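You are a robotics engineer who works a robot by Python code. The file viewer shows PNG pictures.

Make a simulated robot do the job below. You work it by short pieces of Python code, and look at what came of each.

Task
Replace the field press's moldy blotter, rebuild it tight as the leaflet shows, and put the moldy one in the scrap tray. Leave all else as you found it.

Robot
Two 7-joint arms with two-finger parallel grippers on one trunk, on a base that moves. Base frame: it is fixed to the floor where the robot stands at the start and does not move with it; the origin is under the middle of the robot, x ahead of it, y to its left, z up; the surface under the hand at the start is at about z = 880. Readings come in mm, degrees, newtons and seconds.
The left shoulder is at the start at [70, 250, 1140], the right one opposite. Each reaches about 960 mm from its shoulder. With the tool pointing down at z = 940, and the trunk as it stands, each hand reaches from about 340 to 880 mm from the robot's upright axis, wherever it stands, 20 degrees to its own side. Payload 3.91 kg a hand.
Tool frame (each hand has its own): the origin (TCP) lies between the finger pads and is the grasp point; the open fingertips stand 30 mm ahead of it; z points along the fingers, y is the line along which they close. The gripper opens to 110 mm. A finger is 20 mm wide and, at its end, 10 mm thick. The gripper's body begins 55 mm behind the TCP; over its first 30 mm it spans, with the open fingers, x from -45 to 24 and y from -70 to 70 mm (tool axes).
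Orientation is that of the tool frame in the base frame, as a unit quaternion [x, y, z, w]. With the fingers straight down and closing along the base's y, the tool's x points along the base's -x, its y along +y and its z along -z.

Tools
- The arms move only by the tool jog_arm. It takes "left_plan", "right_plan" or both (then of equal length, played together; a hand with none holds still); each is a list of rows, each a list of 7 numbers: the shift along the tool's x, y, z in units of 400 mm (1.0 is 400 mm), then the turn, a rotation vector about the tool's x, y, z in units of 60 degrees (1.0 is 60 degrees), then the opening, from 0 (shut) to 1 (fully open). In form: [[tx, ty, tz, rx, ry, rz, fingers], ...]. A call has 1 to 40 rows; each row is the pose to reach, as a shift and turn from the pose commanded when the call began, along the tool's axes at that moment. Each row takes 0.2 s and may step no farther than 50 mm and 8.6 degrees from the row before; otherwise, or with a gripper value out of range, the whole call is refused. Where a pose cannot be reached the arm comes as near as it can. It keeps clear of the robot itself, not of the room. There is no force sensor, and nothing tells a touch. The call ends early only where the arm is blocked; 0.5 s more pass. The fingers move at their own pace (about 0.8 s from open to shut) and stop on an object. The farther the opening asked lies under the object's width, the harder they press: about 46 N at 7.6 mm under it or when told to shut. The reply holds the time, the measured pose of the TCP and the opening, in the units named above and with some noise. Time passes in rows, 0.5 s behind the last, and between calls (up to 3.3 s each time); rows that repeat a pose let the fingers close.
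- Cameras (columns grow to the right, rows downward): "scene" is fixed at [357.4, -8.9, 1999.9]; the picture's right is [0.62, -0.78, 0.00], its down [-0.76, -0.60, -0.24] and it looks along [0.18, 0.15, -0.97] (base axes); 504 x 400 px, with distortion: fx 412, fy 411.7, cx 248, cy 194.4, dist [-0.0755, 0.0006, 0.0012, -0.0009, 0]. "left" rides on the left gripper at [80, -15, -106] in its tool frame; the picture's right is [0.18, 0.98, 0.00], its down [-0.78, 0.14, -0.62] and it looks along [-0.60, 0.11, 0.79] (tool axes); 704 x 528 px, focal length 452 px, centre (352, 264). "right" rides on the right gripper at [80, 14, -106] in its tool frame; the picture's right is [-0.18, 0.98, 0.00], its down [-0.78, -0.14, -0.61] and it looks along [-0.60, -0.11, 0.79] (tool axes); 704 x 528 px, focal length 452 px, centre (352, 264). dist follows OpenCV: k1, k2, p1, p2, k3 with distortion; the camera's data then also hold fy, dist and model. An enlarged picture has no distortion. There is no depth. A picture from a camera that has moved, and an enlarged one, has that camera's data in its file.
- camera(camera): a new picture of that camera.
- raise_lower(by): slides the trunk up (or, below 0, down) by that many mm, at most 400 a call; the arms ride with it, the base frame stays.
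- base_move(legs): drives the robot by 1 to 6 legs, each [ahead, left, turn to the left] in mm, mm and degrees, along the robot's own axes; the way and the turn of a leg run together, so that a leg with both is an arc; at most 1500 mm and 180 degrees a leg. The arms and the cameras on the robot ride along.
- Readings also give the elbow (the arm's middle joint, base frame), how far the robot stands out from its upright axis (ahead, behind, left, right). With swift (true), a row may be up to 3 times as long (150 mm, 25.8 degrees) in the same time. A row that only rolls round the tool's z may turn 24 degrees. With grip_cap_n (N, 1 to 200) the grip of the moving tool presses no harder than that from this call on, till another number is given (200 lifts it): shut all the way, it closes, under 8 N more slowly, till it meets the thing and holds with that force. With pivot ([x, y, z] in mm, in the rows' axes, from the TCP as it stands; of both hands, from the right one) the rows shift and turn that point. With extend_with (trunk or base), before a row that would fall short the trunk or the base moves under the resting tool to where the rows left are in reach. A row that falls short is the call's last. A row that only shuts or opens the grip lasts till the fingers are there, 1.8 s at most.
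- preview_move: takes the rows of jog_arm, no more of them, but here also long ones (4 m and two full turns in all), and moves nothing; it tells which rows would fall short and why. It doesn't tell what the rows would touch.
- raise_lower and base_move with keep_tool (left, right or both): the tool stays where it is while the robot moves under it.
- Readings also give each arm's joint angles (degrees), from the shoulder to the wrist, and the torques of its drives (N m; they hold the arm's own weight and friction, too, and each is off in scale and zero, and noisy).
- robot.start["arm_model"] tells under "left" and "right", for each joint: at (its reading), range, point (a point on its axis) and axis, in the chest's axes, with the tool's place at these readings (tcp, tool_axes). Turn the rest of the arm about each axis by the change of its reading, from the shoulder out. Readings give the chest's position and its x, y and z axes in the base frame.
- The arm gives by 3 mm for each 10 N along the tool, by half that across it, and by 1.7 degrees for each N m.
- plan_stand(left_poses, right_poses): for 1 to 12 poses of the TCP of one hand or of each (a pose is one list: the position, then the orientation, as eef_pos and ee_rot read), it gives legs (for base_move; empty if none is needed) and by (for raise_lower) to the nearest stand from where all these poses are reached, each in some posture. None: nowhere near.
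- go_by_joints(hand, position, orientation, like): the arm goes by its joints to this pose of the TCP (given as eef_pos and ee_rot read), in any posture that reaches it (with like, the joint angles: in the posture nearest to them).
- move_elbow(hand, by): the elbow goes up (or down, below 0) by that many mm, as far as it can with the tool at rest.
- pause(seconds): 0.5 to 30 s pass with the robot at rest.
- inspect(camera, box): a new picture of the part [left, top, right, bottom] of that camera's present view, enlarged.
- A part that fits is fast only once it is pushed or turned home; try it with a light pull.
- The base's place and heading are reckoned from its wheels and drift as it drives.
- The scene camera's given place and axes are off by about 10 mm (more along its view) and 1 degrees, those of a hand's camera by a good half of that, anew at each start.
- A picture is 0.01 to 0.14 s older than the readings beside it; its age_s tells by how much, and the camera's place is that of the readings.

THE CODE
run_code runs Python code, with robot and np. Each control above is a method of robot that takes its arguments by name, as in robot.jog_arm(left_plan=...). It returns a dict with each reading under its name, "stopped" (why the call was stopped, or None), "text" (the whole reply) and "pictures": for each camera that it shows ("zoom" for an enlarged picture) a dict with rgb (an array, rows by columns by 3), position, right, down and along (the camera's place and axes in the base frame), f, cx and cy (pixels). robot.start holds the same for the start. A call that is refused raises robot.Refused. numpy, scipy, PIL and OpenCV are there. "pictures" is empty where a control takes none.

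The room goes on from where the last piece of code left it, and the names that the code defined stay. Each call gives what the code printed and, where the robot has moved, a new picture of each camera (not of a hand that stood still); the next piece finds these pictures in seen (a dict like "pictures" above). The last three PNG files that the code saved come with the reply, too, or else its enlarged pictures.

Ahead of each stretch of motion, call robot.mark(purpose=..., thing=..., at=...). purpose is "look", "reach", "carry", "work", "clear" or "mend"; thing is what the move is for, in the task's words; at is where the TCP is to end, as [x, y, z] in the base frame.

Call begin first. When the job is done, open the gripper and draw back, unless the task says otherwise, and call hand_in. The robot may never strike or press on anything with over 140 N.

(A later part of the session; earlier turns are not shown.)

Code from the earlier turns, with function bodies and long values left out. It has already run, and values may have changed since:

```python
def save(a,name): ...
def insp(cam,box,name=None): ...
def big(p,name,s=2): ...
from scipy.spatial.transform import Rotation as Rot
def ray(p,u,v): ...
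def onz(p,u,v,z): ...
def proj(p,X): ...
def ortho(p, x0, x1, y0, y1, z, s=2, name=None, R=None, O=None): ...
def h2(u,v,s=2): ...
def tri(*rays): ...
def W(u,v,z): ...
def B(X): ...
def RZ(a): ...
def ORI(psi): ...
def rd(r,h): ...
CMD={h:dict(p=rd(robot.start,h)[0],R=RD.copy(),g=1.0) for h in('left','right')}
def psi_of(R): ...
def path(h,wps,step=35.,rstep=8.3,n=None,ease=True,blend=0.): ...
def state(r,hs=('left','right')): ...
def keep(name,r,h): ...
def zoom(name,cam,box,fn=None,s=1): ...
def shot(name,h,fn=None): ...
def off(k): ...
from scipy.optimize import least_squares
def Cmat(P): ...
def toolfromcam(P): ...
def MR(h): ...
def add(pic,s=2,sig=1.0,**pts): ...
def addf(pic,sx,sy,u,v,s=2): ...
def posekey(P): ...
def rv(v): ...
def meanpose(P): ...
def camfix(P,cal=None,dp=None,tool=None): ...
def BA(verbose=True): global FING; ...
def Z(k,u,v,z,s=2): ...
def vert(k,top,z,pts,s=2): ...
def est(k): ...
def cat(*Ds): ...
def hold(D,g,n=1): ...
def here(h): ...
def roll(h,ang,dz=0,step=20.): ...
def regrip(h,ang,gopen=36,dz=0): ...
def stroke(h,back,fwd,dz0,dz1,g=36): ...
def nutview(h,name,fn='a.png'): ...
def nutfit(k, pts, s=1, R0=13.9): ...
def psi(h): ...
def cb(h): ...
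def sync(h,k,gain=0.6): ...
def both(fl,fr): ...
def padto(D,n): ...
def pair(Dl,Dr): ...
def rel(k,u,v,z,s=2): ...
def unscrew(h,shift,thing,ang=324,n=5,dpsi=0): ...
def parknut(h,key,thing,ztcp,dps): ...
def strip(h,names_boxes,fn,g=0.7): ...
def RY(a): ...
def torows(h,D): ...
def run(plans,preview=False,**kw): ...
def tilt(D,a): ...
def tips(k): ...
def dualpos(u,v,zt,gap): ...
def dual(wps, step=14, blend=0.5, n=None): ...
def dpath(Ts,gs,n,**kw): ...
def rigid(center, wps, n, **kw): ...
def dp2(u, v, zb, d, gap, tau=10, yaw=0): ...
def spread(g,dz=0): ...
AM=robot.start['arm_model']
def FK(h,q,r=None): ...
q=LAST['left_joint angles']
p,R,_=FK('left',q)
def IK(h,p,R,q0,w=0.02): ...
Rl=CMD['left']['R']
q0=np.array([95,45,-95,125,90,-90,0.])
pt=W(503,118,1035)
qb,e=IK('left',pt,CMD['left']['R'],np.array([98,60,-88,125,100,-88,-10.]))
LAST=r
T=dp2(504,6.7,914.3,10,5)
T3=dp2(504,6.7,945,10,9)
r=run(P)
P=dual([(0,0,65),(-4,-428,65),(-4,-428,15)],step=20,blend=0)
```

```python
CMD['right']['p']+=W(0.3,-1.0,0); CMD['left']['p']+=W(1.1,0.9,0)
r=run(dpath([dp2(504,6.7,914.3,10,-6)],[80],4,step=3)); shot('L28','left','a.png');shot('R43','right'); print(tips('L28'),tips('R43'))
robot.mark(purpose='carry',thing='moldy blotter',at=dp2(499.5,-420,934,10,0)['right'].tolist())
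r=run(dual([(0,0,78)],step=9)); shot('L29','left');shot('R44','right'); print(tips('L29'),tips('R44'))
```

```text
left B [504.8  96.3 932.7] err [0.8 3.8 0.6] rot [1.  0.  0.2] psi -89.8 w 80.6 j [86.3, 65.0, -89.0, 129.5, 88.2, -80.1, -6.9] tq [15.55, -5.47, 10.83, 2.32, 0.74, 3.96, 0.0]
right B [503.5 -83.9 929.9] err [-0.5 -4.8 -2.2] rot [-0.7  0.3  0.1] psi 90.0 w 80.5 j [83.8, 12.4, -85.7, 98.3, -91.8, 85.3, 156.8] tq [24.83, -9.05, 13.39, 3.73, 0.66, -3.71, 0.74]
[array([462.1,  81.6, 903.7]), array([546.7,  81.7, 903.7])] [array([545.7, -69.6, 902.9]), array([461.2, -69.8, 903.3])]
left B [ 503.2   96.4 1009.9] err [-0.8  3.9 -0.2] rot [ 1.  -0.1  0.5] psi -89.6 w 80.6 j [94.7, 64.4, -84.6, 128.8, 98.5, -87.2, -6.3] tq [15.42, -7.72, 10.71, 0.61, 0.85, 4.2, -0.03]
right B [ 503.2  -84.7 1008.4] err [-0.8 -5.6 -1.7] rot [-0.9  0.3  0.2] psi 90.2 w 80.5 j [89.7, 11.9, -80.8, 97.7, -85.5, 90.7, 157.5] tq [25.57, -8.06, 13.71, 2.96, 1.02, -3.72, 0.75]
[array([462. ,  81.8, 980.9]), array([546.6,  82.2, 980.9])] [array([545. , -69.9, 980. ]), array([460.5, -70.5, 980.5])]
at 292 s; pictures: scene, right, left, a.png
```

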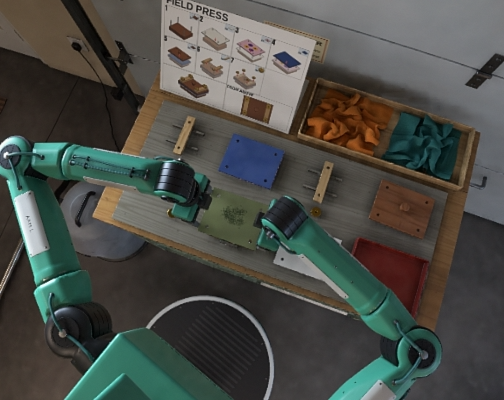

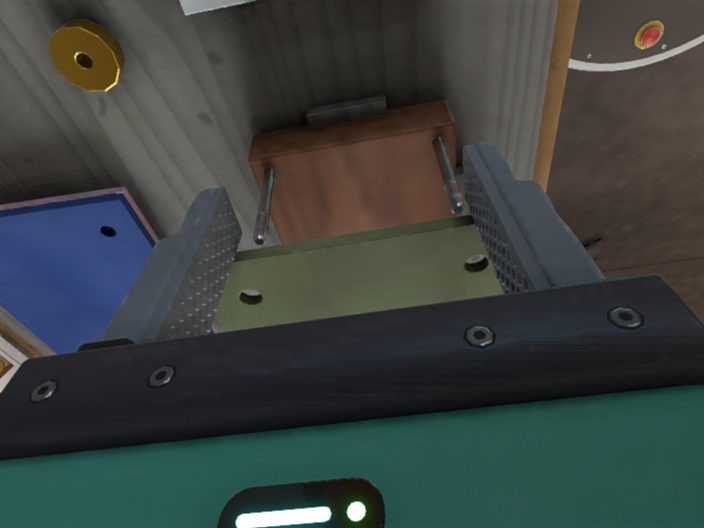

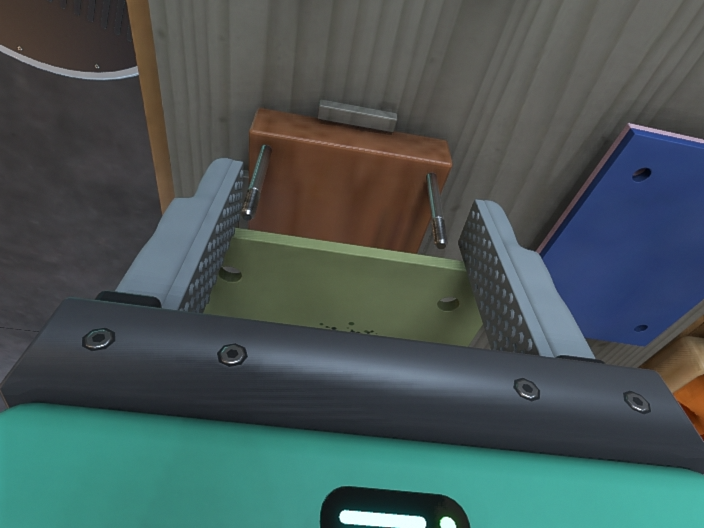

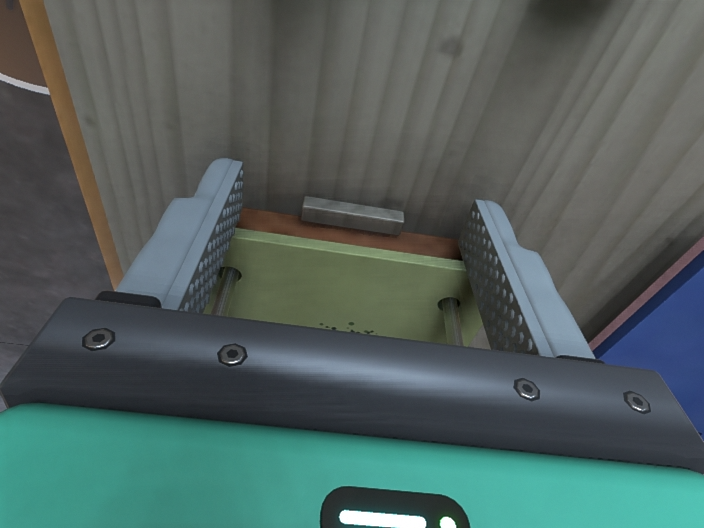

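```python
strip('left',[('L29a',[200,135,320,225]),('L29b',[375,165,495,255])],'a.png')
strip('right',[('R44a',[205,160,325,250]),('R44b',[385,130,505,220])],'b.png')
r=run(dual([(-2,-200,0)],step=11)); shot('L30','left');shot('R45','right'); print(tips('L30'),tips('R45'))
```

```text
left B [ 502.  -105.1 1009.8] err [-0.   2.4 -0.3] rot [ 1.1 -0.   0.4] psi -89.6 w 80.6 j [94.6, 32.5, -86.2, 113.1, 94.3, -85.4, 9.7] tq [21.43, -6.46, 12.98, -0.73, -0.39, 4.19, -0.08]
right B [ 501.7 -285.6 1008.8] err [-0.3 -6.6 -1.3] rot [-0.8  0.4  0.3] psi 90.3 w 80.5 j [87.6, 35.3, -78.3, 101.7, -83.5, 93.7, 138.2] tq [24.92, -7.52, 12.62, 4.61, 1.95, -3.0, 0.82]
[array([ 459.5, -119.9,  981.9]), array([ 544.1, -119.5,  981.9])] [array([ 543.8, -270.6,  979.4]), array([ 459.3, -271.2,  979.9])]
at 296 s; pictures: scene, right, left, a.png, b.png
```

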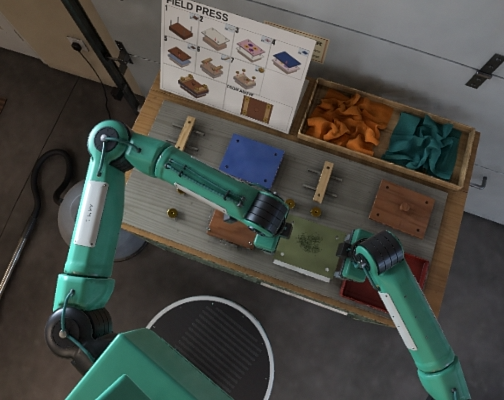

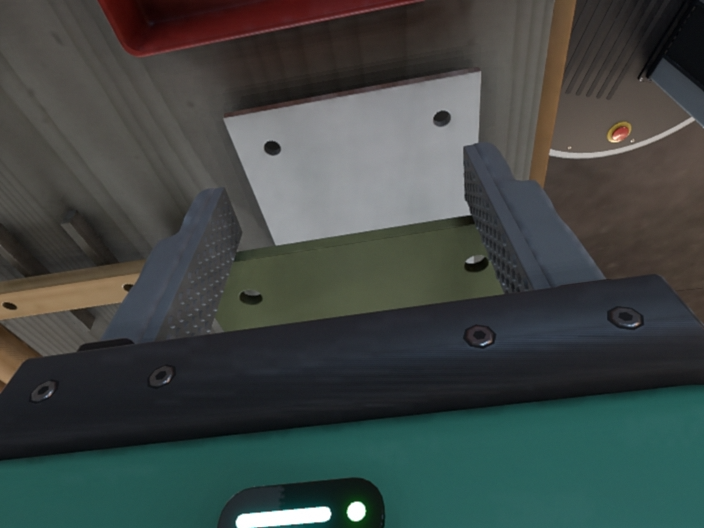

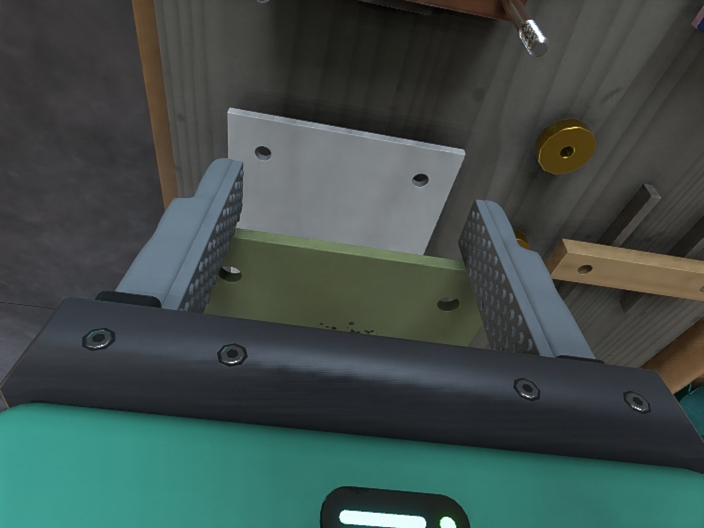

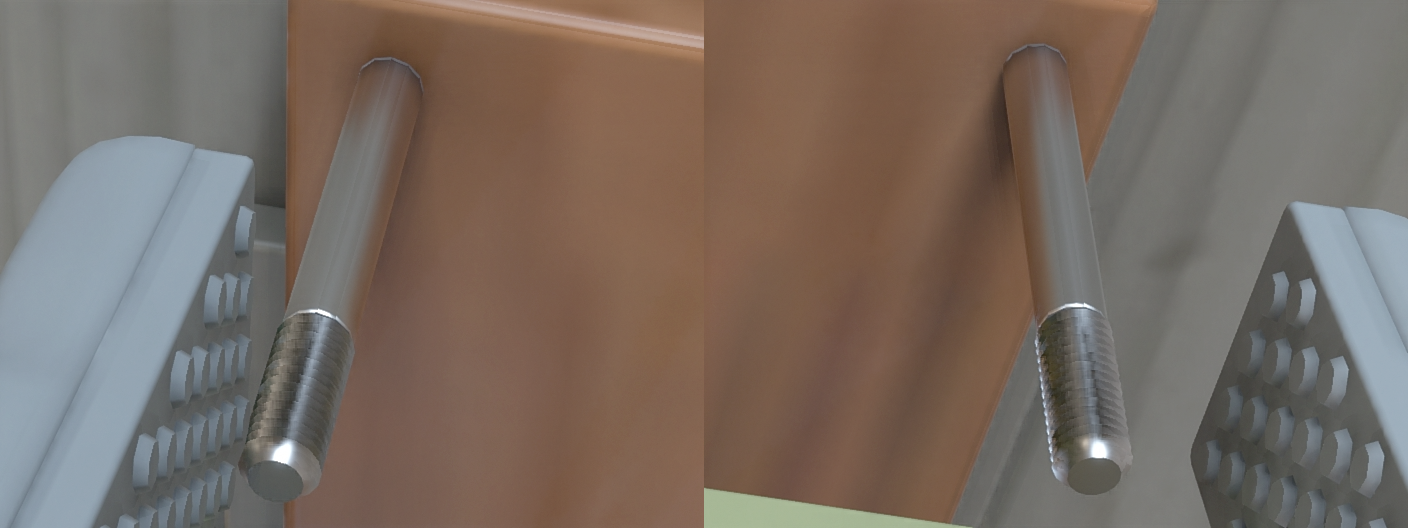

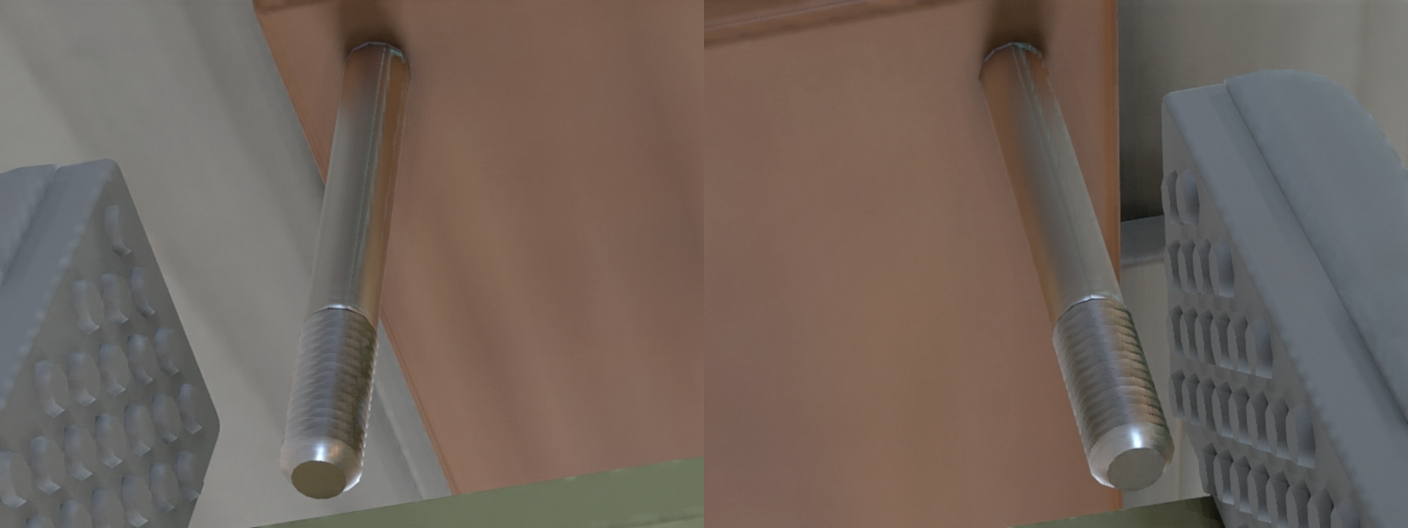

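```python
r=run(dual([(-2.2,-205,-25),(-2.4,-224,-40),(-2.4,-224,-53)],step=11,blend=1.0)); shot('L31','left');shot('R46','right'); print(tips('L31'),tips('R46'))
zoom('S11','scene',[325,225,440,328],'a.png',2);
```

```text
left B [ 500.6 -330.5  955.7] err [ 1.   1.  -1.4] rot [ 1.1  0.1 -0.1] psi -90.1 w 80.6 j [90.7, 0.5, -90.1, 78.7, 89.4, -81.0, 6.7] tq [26.38, -4.46, 13.57, -0.05, -0.42, 3.63, 0.19]
right B [ 499.7 -511.1  956.1] err [ 0.1 -8.  -1. ] rot [-0.6  0.1 -0.1] psi 89.9 w 80.5 j [82.1, 51.8, -77.5, 88.3, -86.2, 93.3, 108.1] tq [23.04, -4.98, 11.32, 7.24, 2.88, -0.88, 0.64]
[array([ 458.4, -344.3,  927.6]), array([ 543. , -344.6,  927.6])] [array([ 541.2, -497.5,  927.3]), array([ 456.7, -497.5,  927.6])]
at 301 s; pictures: scene, right, left, a.png
```

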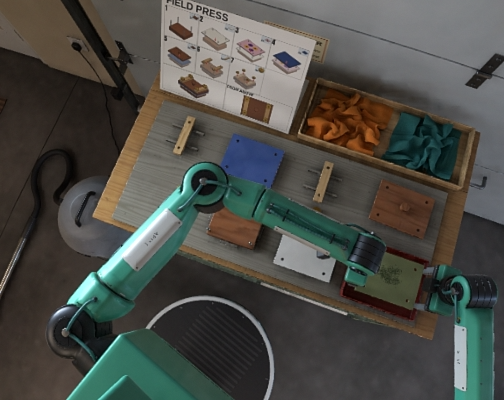

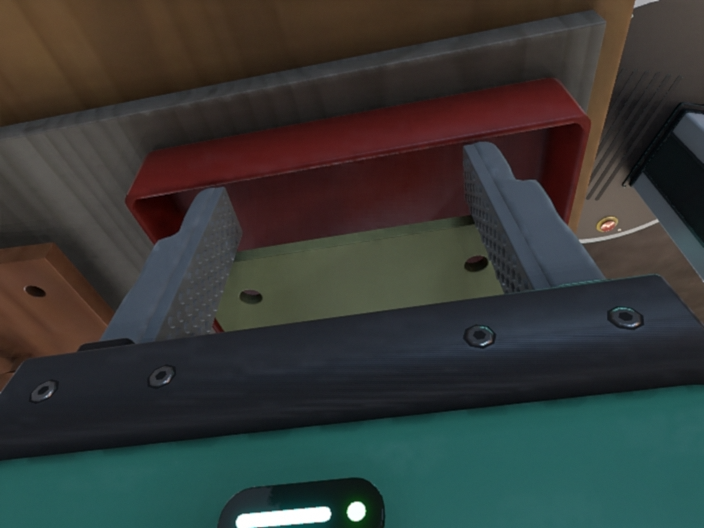

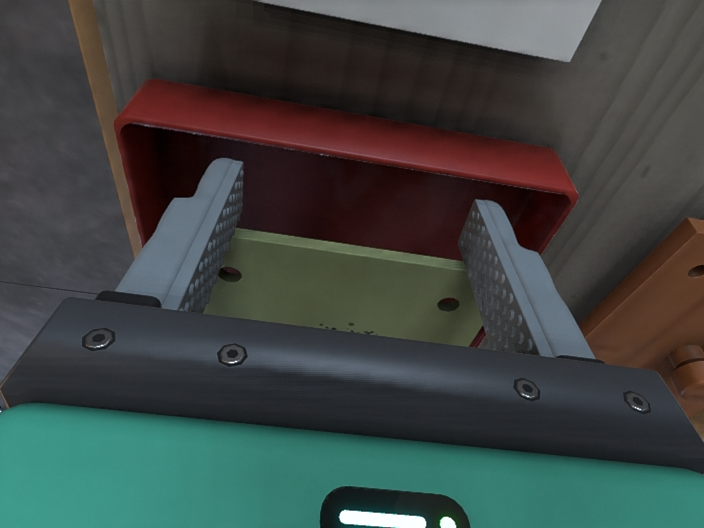

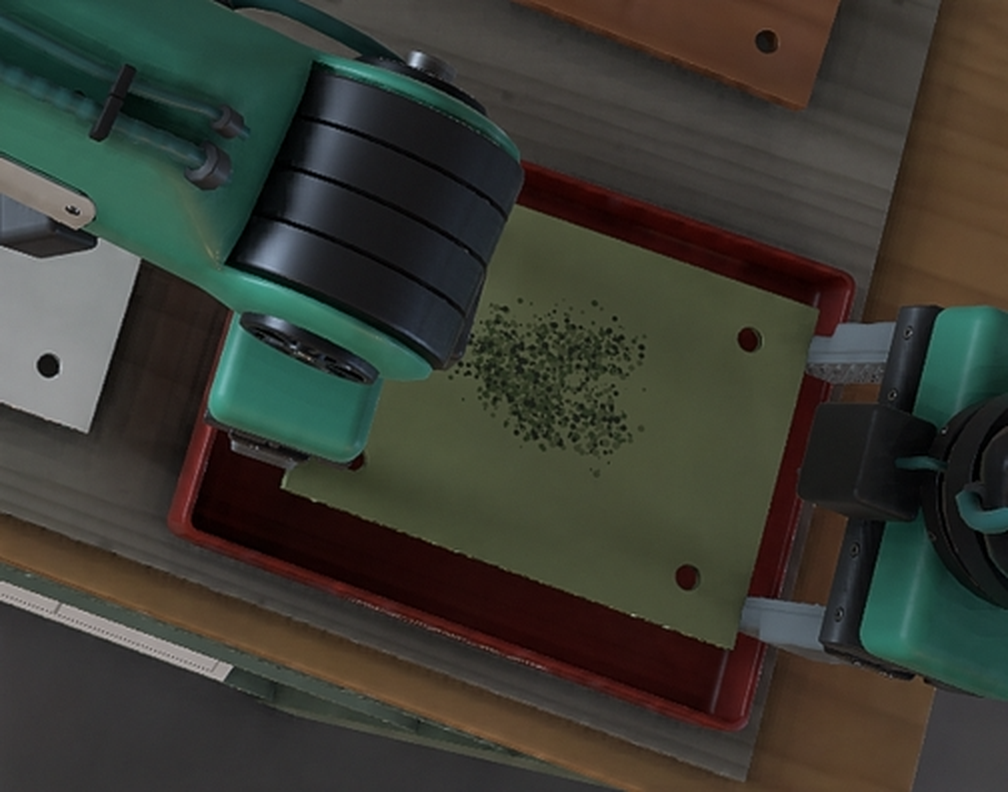

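```python
print(Z('L31',322,155,918.6,1),Z('L31',130,124,918.6,1),Z('L31',565,195,918.6,1),Z('R46',350,161,918.6,1))
r=run(dpath([spread(0,-3),spread(6,-3),spread(12,-3)],[80,80,80],8,step=2)); shot('L32','left');shot('R47','right'); print(tips('L32'),tips('R47'))
zoom('S12','scene',[325,225,440,328],'a.png',2);
```

```text
[ 485.7 -321.1  918.6] [ 420.9 -321.3  918.6] [ 576.2 -321.1  918.6] [ 495.7 -514.8  918.6]
left B [ 496.9 -321.6  954.4] err [-2.7 -2.1  0.3] rot [ 0.3 -0.1  0.1] psi -89.9 w 80.6 j [90.3, 2.3, -90.0, 81.5, 88.7, -80.3, 7.9] tq [24.71, 0.34, 10.59, 0.56, 0.01, 0.27, -0.03]
right B [ 499.  -516.7  952.5] err [-0.6 -1.7 -1.6] rot [ 0.2 -0.   0.1] psi 90.1 w 80.1 j [82.3, 52.2, -78.4, 87.5, -85.3, 92.3, 106.5] tq [22.41, 4.26, 9.73, 1.11, -0.43, 0.37, 0.57]
[array([ 454.8, -335. ,  925.5]), array([ 539.4, -335. ,  925.5])] [array([ 540.8, -501.3,  925.2]), array([ 456.7, -501.7,  925.1])]
at 304 s; pictures: scene, right, left, a.png
```

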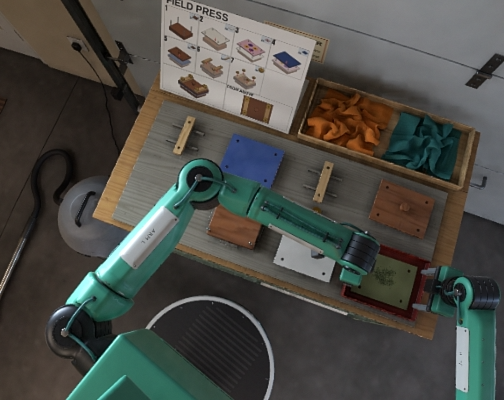

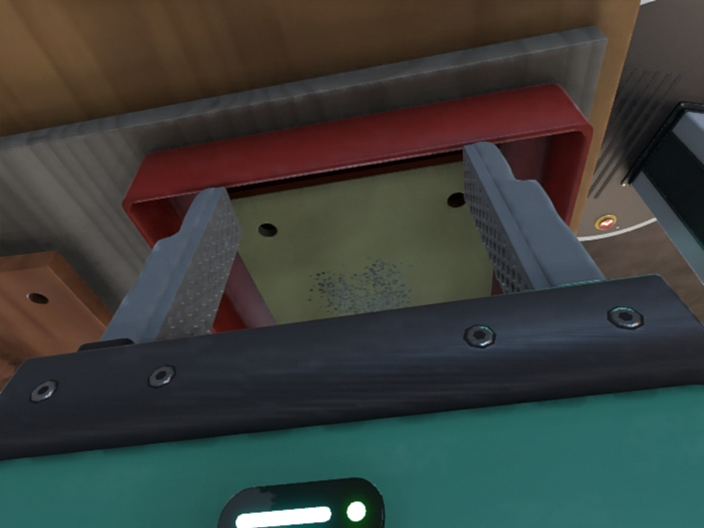

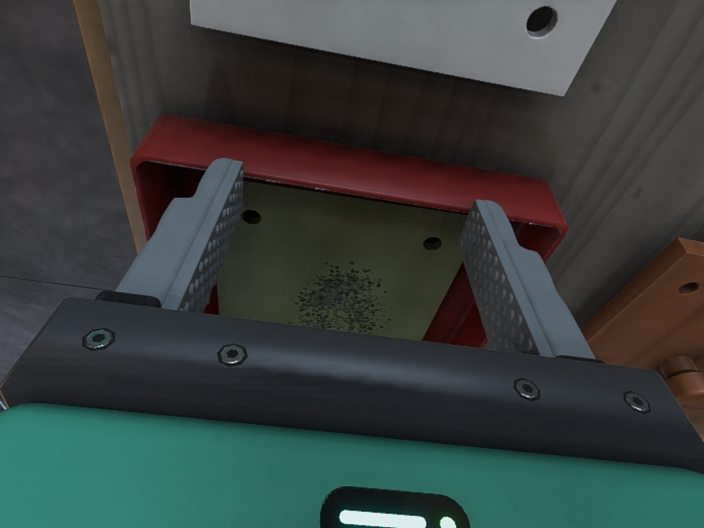

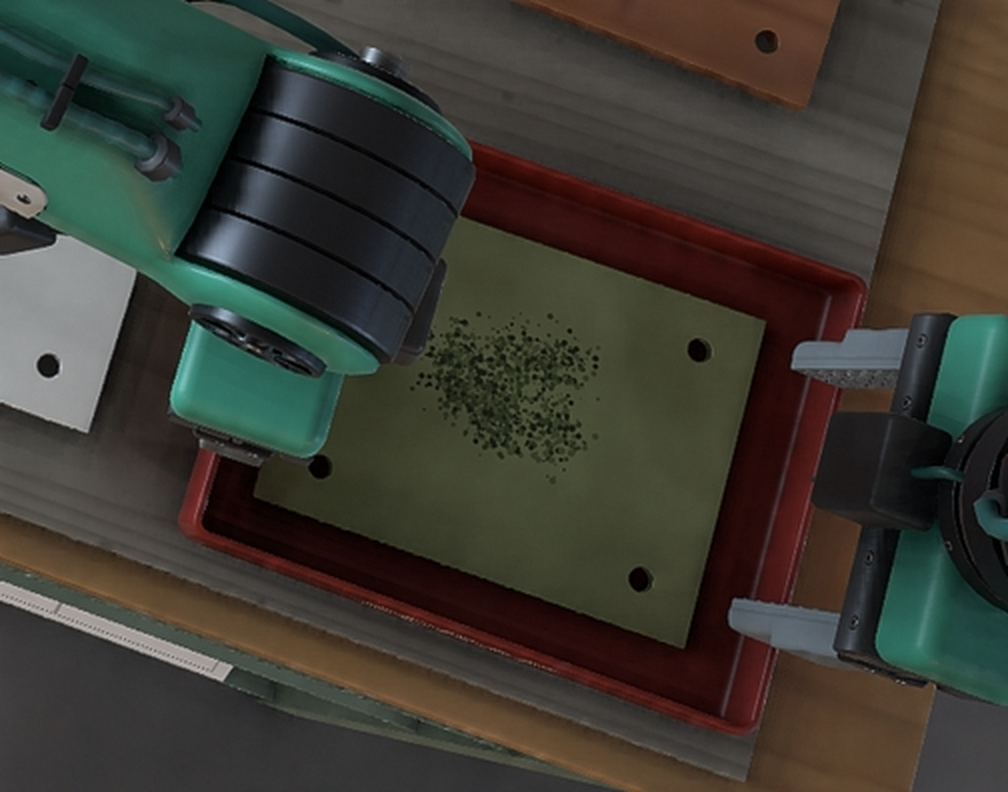

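```python
CMD['right']['p']+=W(-0.3,-0.6,-0.8); CMD['left']['p']+=W(-1.2,-1,0.2)
FB=(499,-203)
robot.mark(purpose='reach',thing='fresh blotter',at=dp2(*FB,903,6,0)['right'].tolist())
Ts=[spread(0,32),dp2(FB[0],FB[1]-10,958,6,7),dp2(*FB,935,6,6),dp2(*FB,915,6,5.5)]
r=run(dpath(Ts,[80]*4,14,step=28,blend=.5)); shot('L33','left');shot('R48','right'); print(tips('L33'),tips('R48'))
```

```text
left B [ 500.9 -103.6  937.2] err [1.9 1.4 0.4] rot [ 0.3 -0.   0.2] psi -89.8 w 80.6 j [88.2, 33.3, -90.6, 114.3, 86.1, -79.5, 9.7] tq [20.69, -0.25, 9.88, 0.69, -0.1, 0.32, -0.06]
right B [ 501.  -300.9  937.4] err [2.  0.1 0.6] rot [-0.   0.1  0.1] psi 90.1 w 80.1 j [80.6, 37.7, -80.3, 102.3, -89.4, 88.2, 135.2] tq [25.32, 2.18, 11.14, 1.4, -0.1, 0.24, 0.53]
[array([ 457.8, -118.4,  909.5]), array([ 542.4, -118.4,  909.5])] [array([ 542.2, -286.2,  908.9]), array([ 458.1, -286.5,  909.1])]
at 308 s; pictures: scene, right, left
```

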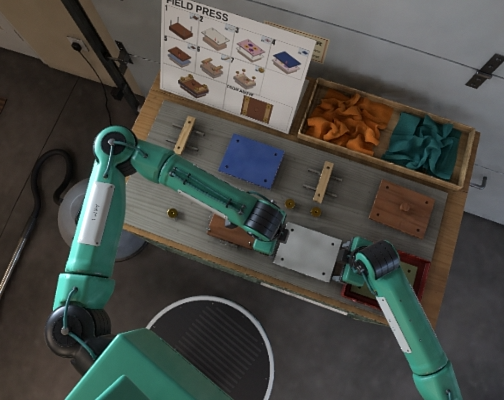

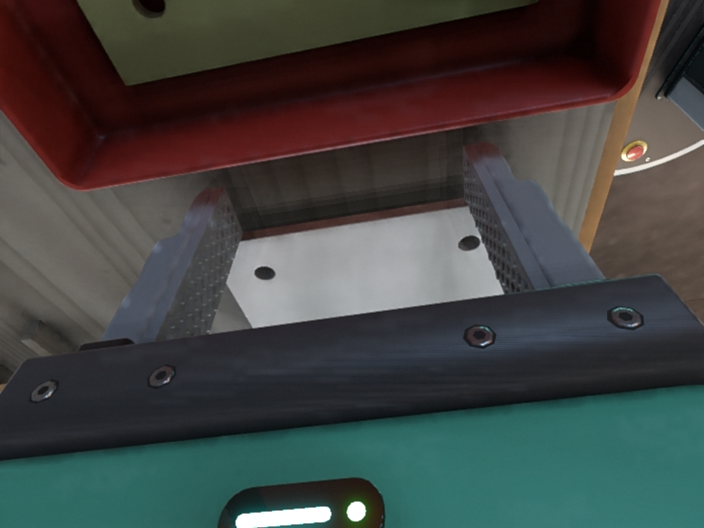

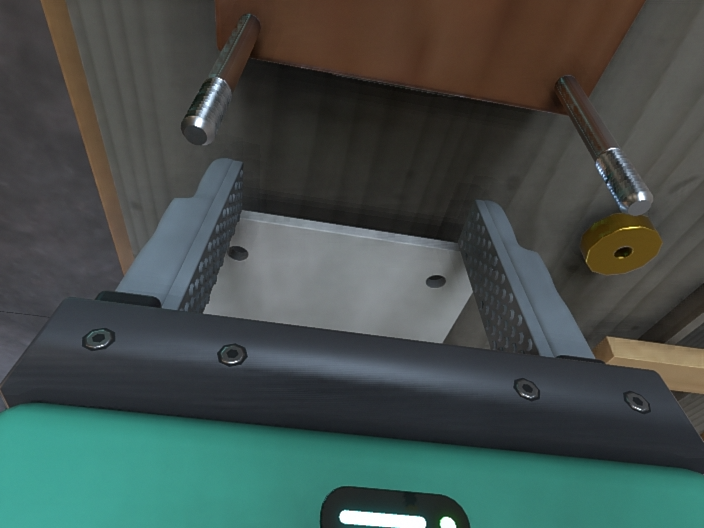

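```python
CMD['right']['p']+=W(1.3,0,0.4); CMD['left']['p']+=W(1.3,1.2,0.4)
r=run(dpath([dp2(*FB,903.3,6,4.5),dp2(*FB,903.3,6,-5.5)],[86,86],7,step=4)); shot('L34','left','a.png');shot('R49','right','b.png'); print(tips('L34'),tips('R49'))
robot.mark(purpose='carry',thing='fresh blotter',at=dp2(504,6.7,914.3,6,0)['right'].tolist())
r=run(dual([(0,0,40),(0.5,12,80)],step=9)); shot('L35','left');shot('R50','right'); print(tips('L35'),tips('R50'))
```

```text
left B [ 499.1 -112.4  926.3] err [0.1 3.6 1.2] rot [1.  0.  0.1] psi -89.9 w 85.6 j [87.1, 31.7, -91.2, 113.1, 84.8, -79.4, 10.2] tq [21.57, -6.83, 12.5, 0.37, -0.61, 4.18, -0.05]
right B [ 499.  -294.1  925.9] err [-0.  -4.1  0.8] rot [-0.6  0.3  0.2] psi 90.2 w 85.4 j [79.8, 37.0, -81.0, 102.6, -90.9, 87.7, 136.1] tq [24.05, -7.5, 11.7, 6.17, 2.15, -2.6, 0.63]
[array([ 453.9, -126.8,  897.4]), array([ 543.5, -126.7,  897.4])] [array([ 543.7, -279.7,  897.2]), array([ 454.3, -280.1,  897.5])]
left B [ 499.2 -100.2 1003.5] err [-0.3  3.8 -1.6] rot [ 1.1 -0.   0.4] psi -89.6 w 85.6 j [93.0, 33.3, -86.1, 114.3, 92.9, -85.2, 10.2] tq [22.38, -6.87, 13.19, -0.33, -0.14, 4.03, -0.15]
right B [ 499.3 -282.2 1003.9] err [-0.2 -4.2 -1.2] rot [-0.8  0.4  0.2] psi 90.2 w 85.4 j [85.8, 35.1, -77.3, 102.5, -85.0, 94.0, 138.8] tq [24.64, -7.91, 12.34, 4.18, 1.93, -3.02, 0.81]
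[array([ 454.9, -114.7,  975.2]), array([ 544.5, -114.2,  975.1])] [array([ 543.3, -267.2,  975.7]), array([ 453.9, -267.8,  976.1])]
at 312 s; pictures: scene, right, left, a.png, b.png
```

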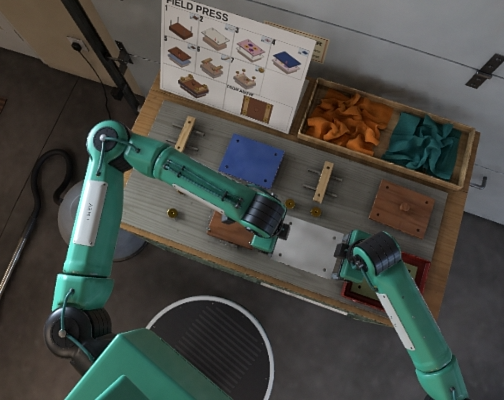

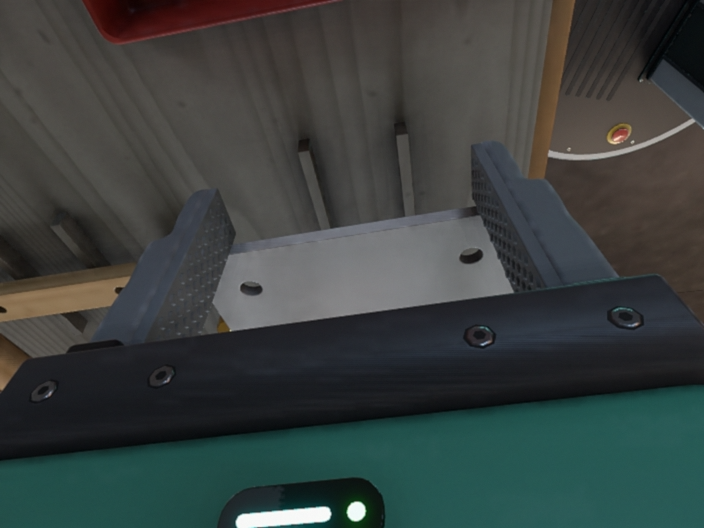

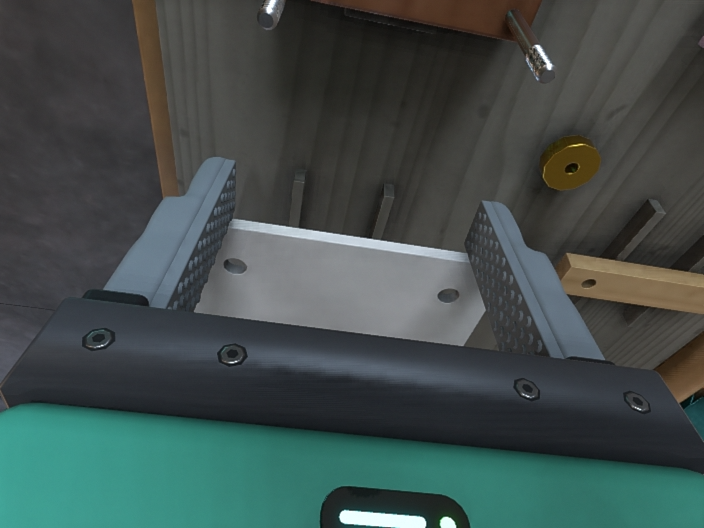

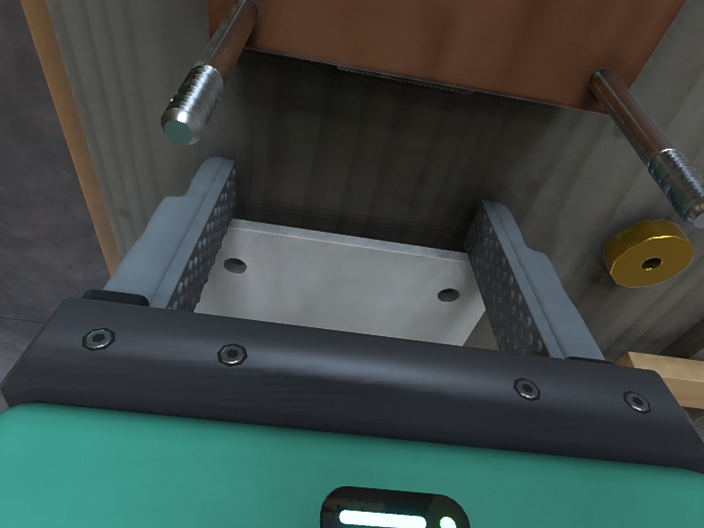

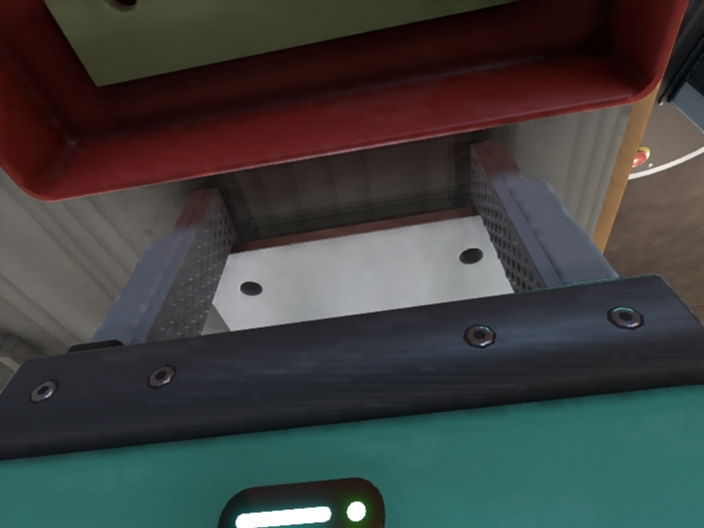

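```python
r=run(dual([(1,25,9),(4.8,197.8,9)],step=11,blend=1.)); shot('L36','left');shot('R51','right'); print(tips('L36'),tips('R51'))
strip('left',[('L36a',[190,195,310,285]),('L36b',[385,225,505,315])],'a.png')
strip('right',[('R51a',[200,215,320,305]),('R51b',[405,185,525,275])],'b.png')
```

```text
left B [ 504.9   99.6 1013.6] err [ 0.6  5.8 -0.5] rot [0.7 0.1 0. ] psi -90.0 w 85.6 j [91.5, 64.8, -81.8, 128.9, 97.5, -87.9, -6.8] tq [15.02, -5.78, 10.77, 0.32, 0.65, 3.61, 0.01]
right B [ 505.3  -83.  1013.8] err [ 1.  -2.8 -0.3] rot [-0.7  0.3  0.2] psi 90.2 w 85.4 j [88.1, 11.6, -79.5, 97.7, -86.9, 91.7, 157.7] tq [24.98, -6.35, 13.01, 3.22, 0.88, -3.21, 0.68]
[array([459.9,  85.1, 984.7]), array([549.5,  85. , 984.6])] [array([549.6, -68.3, 985.1]), array([460.2, -68.7, 985.5])]
at 317 s; pictures: scene, right, left, a.png, b.png
```

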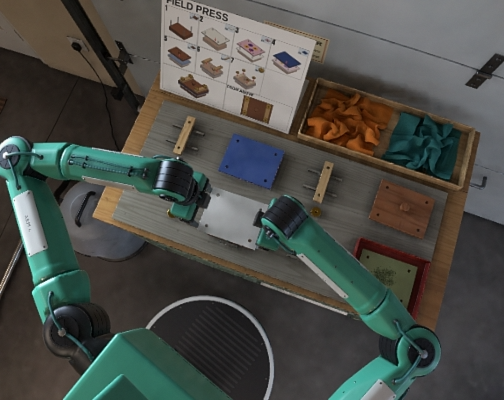

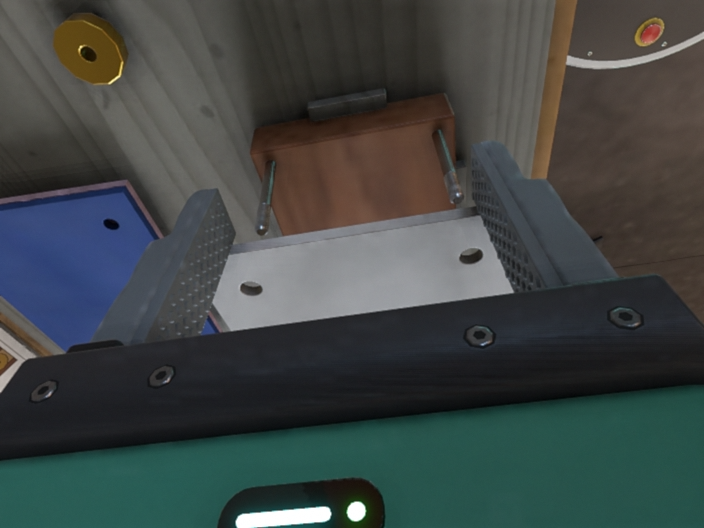

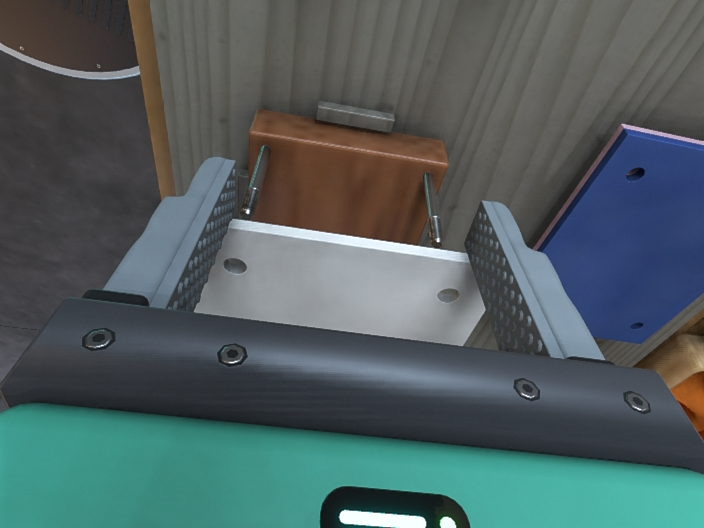

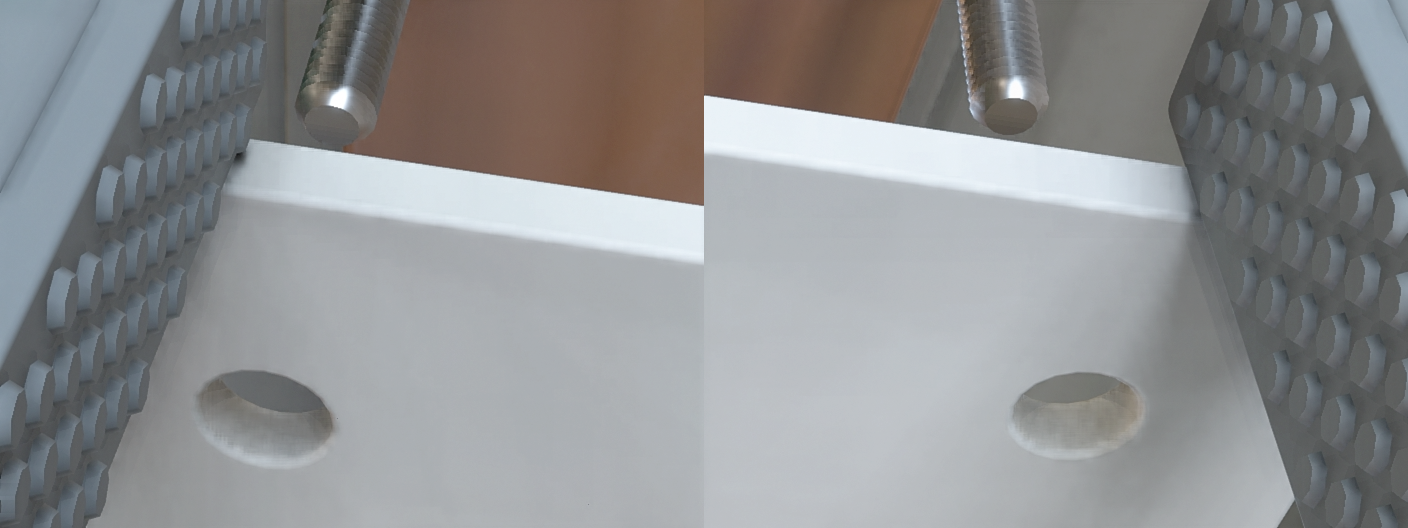

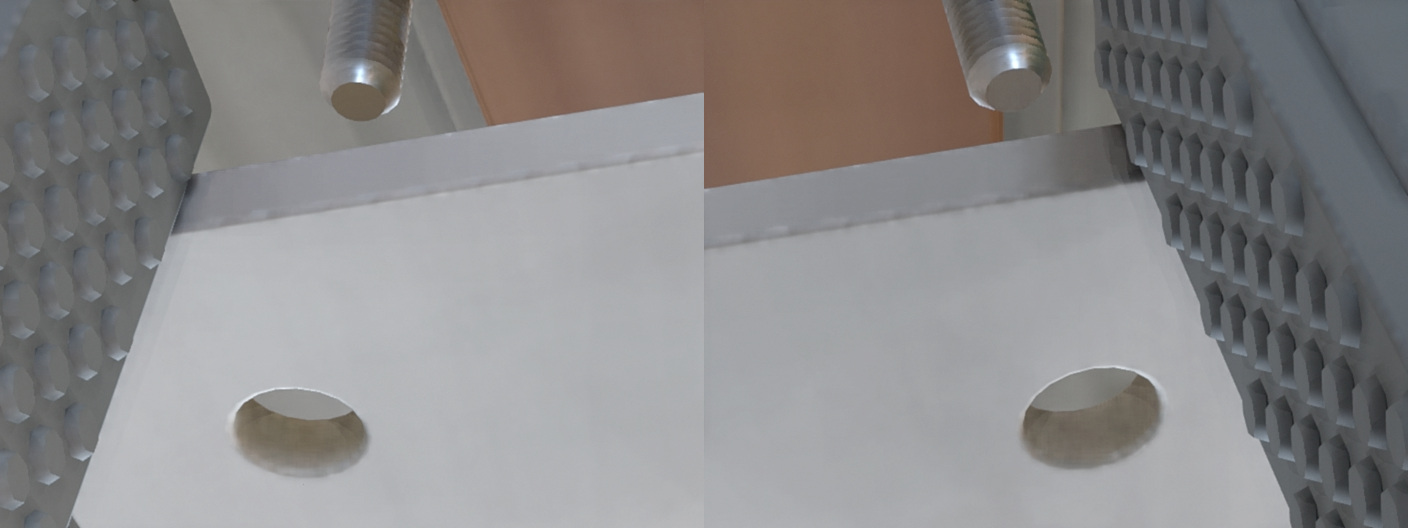

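```python
def pairfit(ka,a,kb,b,L=84.1):
    # two points at one height, L apart
    from scipy.optimize import brentq
    z=brentq(lambda z:np.linalg.norm(Z(ka,*a,z,1)-Z(kb,*b,z,1))-L,900,1040)
    return np.array([Z(ka,*a,z,1),Z(kb,*b,z,1)])
def report(sL,hL,sR,hR):
    S=np.r_[sL,sR];H=np.r_[hL,hR]; print('studs',S.round(2).tolist());print('holes',H.round(2).tolist()); print('stud-hole',(S-H).round(2).tolist())
    def yaw(X): 
        c=X[:,:2]-X[:,:2].mean(0); m=np.array([[-42,58],[42,58],[42,-58],[-42,-58]]); return np.degrees(np.arctan2((m[:,0]*c[:,1]-m[:,1]*c[:,0]).sum(),(m*c).sum()))
    print('mean',(S-H).mean(0).round(2).tolist(),'yaw studs',round(yaw(S),2),'holes',round(yaw(H),2),'len',round(np.linalg.norm(sL.mean(0)-sR.mean(0)),2),round(np.linalg.norm(hL.mean(0)-hR.mean(0)),2))
report(pairfit('L36a',(331,124),'L36b',(307,116)),pairfit('L36a',(265,419),'L36b',(373,415)),pairfit('R51a',(358,102),'R51b',(309,89)),pairfit('R51a',(299,432),'R51b',(388,417)))
print('ref moldy'); report(pairfit('L29a',(275,481),'L29b',(390,476)),pairfit('L29',(230,274),'L29',(448,304)),pairfit('R44a',(319,479),'R44b',(431,468)),pairfit('R44',(251,296),'R44',(476,263)))
```

```text
studs [[461.65, 65.59, 965.93], [545.75, 65.78, 965.93], [546.77, -50.75, 965.63], [462.67, -51.4, 965.63]]
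holes [[463.07, 66.37, 995.54], [547.17, 66.7, 995.54], [547.89, -49.87, 996.37], [463.79, -50.21, 996.37]]
stud-hole [[-1.42, -0.78, -29.6], [-1.42, -0.92, -29.6], [-1.13, -0.88, -30.74], [-1.13, -1.19, -30.74]]
mean [-1.28, -0.94, -30.17] yaw studs 0.43 holes 0.31 len 116.76 116.58
ref moldy
studs [[462.11, 64.9, 965.32], [546.21, 65.39, 965.32], [545.14, -51.41, 965.16], [461.05, -51.9, 965.16]]
holes [[461.96, 63.8, 996.55], [546.05, 64.1, 996.55], [544.84, -52.02, 995.76], [460.74, -52.4, 995.76]]
stud-hole [[0.15, 1.09, -31.24], [0.15, 1.28, -31.24], [0.31, 0.6, -30.6], [0.31, 0.5, -30.6]]
mean [0.23, 0.87, -30.92] yaw studs -0.23 holes -0.31 len 116.8 116.17
at 317 s; pictures: none, as the robot has not moved
```

```python
def mid(kl,kr): return np.mean(tips(kl)+tips(kr),0), (np.mean(tips(kl),0)-np.mean(tips(kr),0))
m0=mid('L36','R51'); print(m0)
r=run(rigid((504,6.7),[(-1.3,-1.0,-12,0.1),(-1.3,-1.0,-22.5,0.1)],6)); shot('L37','left');shot('R52','right'); m1=mid('L37','R52'); print(m1,m1[0]-m0[0])
```

```text
(array([504.8,   8.3, 985. ]), array([ -0.2, 153.6,  -0.7]))
left B [502.1  98.8 990.6] err [-0.8  6.  -1. ] rot [0.8 0.1 0.3] psi -89.6 w 85.6 j [91.0, 65.1, -84.8, 129.7, 95.1, -85.4, -6.4] tq [14.84, -7.11, 10.87, 1.19, 0.73, 4.1, -0.01]
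right B [504.4 -84.3 991.5] err [ 1.3 -3.1 -0.1] rot [-0.9  0.3  0.1] psi 90.2 w 85.4 j [86.7, 11.9, -81.0, 98.4, -88.5, 90.2, 157.5] tq [25.05, -7.88, 13.14, 3.24, 0.94, -3.6, 0.76]
(array([503.1,   6.9, 962.3]), array([ -0.9, 154.8,  -0.6])) [ -1.8  -1.4 -22.7]
at 318 s; pictures: scene, right, left
```

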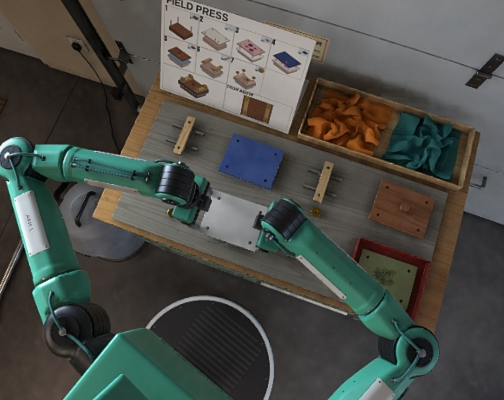

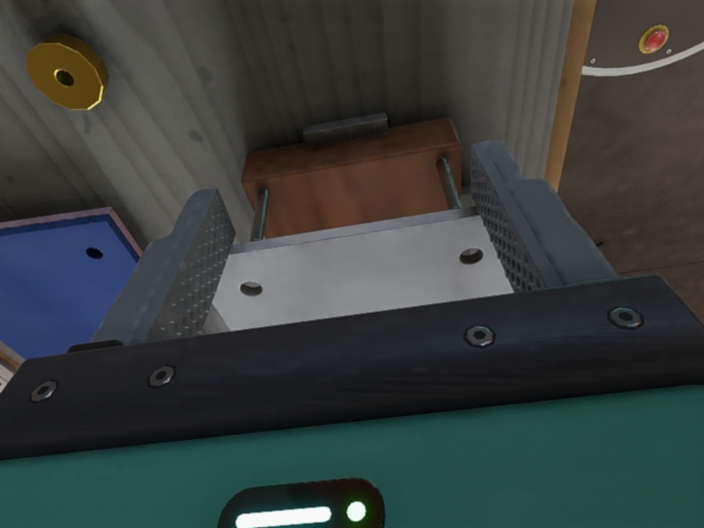

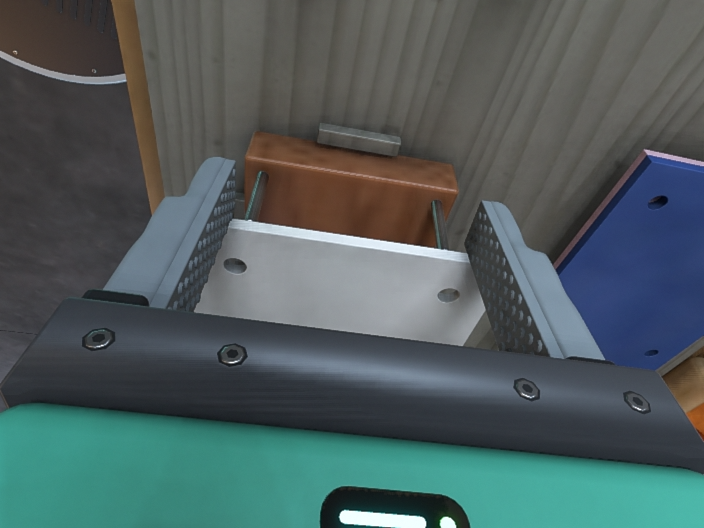

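```python
r=run(rigid((504,6.7),[(0.3,0.3,-11,0)],5)); shot('L38','left');shot('R53','right'); m2=mid('L38','R53'); print(m2,m2[0]-m0[0])
strip('left',[('L38a',[190,215,310,305]),('L38b',[385,245,505,335])],'a.png')
strip('right',[('R53a',[200,235,320,325]),('R53b',[405,205,525,295])],'b.png')
```

```text
left B [503.4  98.7 979.2] err [ 0.3  5.6 -1.4] rot [0.9 0.1 0.1] psi -89.8 w 85.6 j [89.7, 65.1, -85.4, 129.7, 93.6, -84.4, -6.7] tq [15.15, -6.17, 10.93, 1.45, 0.64, 4.05, 0.03]
right B [503.7 -84.7 979.5] err [ 0.3 -3.8 -1.1] rot [-0.7  0.3  0.1] psi 90.2 w 85.4 j [85.9, 12.1, -81.7, 98.5, -89.3, 89.5, 157.5] tq [24.85, -7.5, 13.32, 3.74, 1.08, -3.4, 0.67]
(array([503.7,   6.8, 951. ]), array([  0.2, 153.7,  -0.7])) [ -1.1  -1.4 -34. ]
at 320 s; pictures: scene, right, left, a.png, b.png
```

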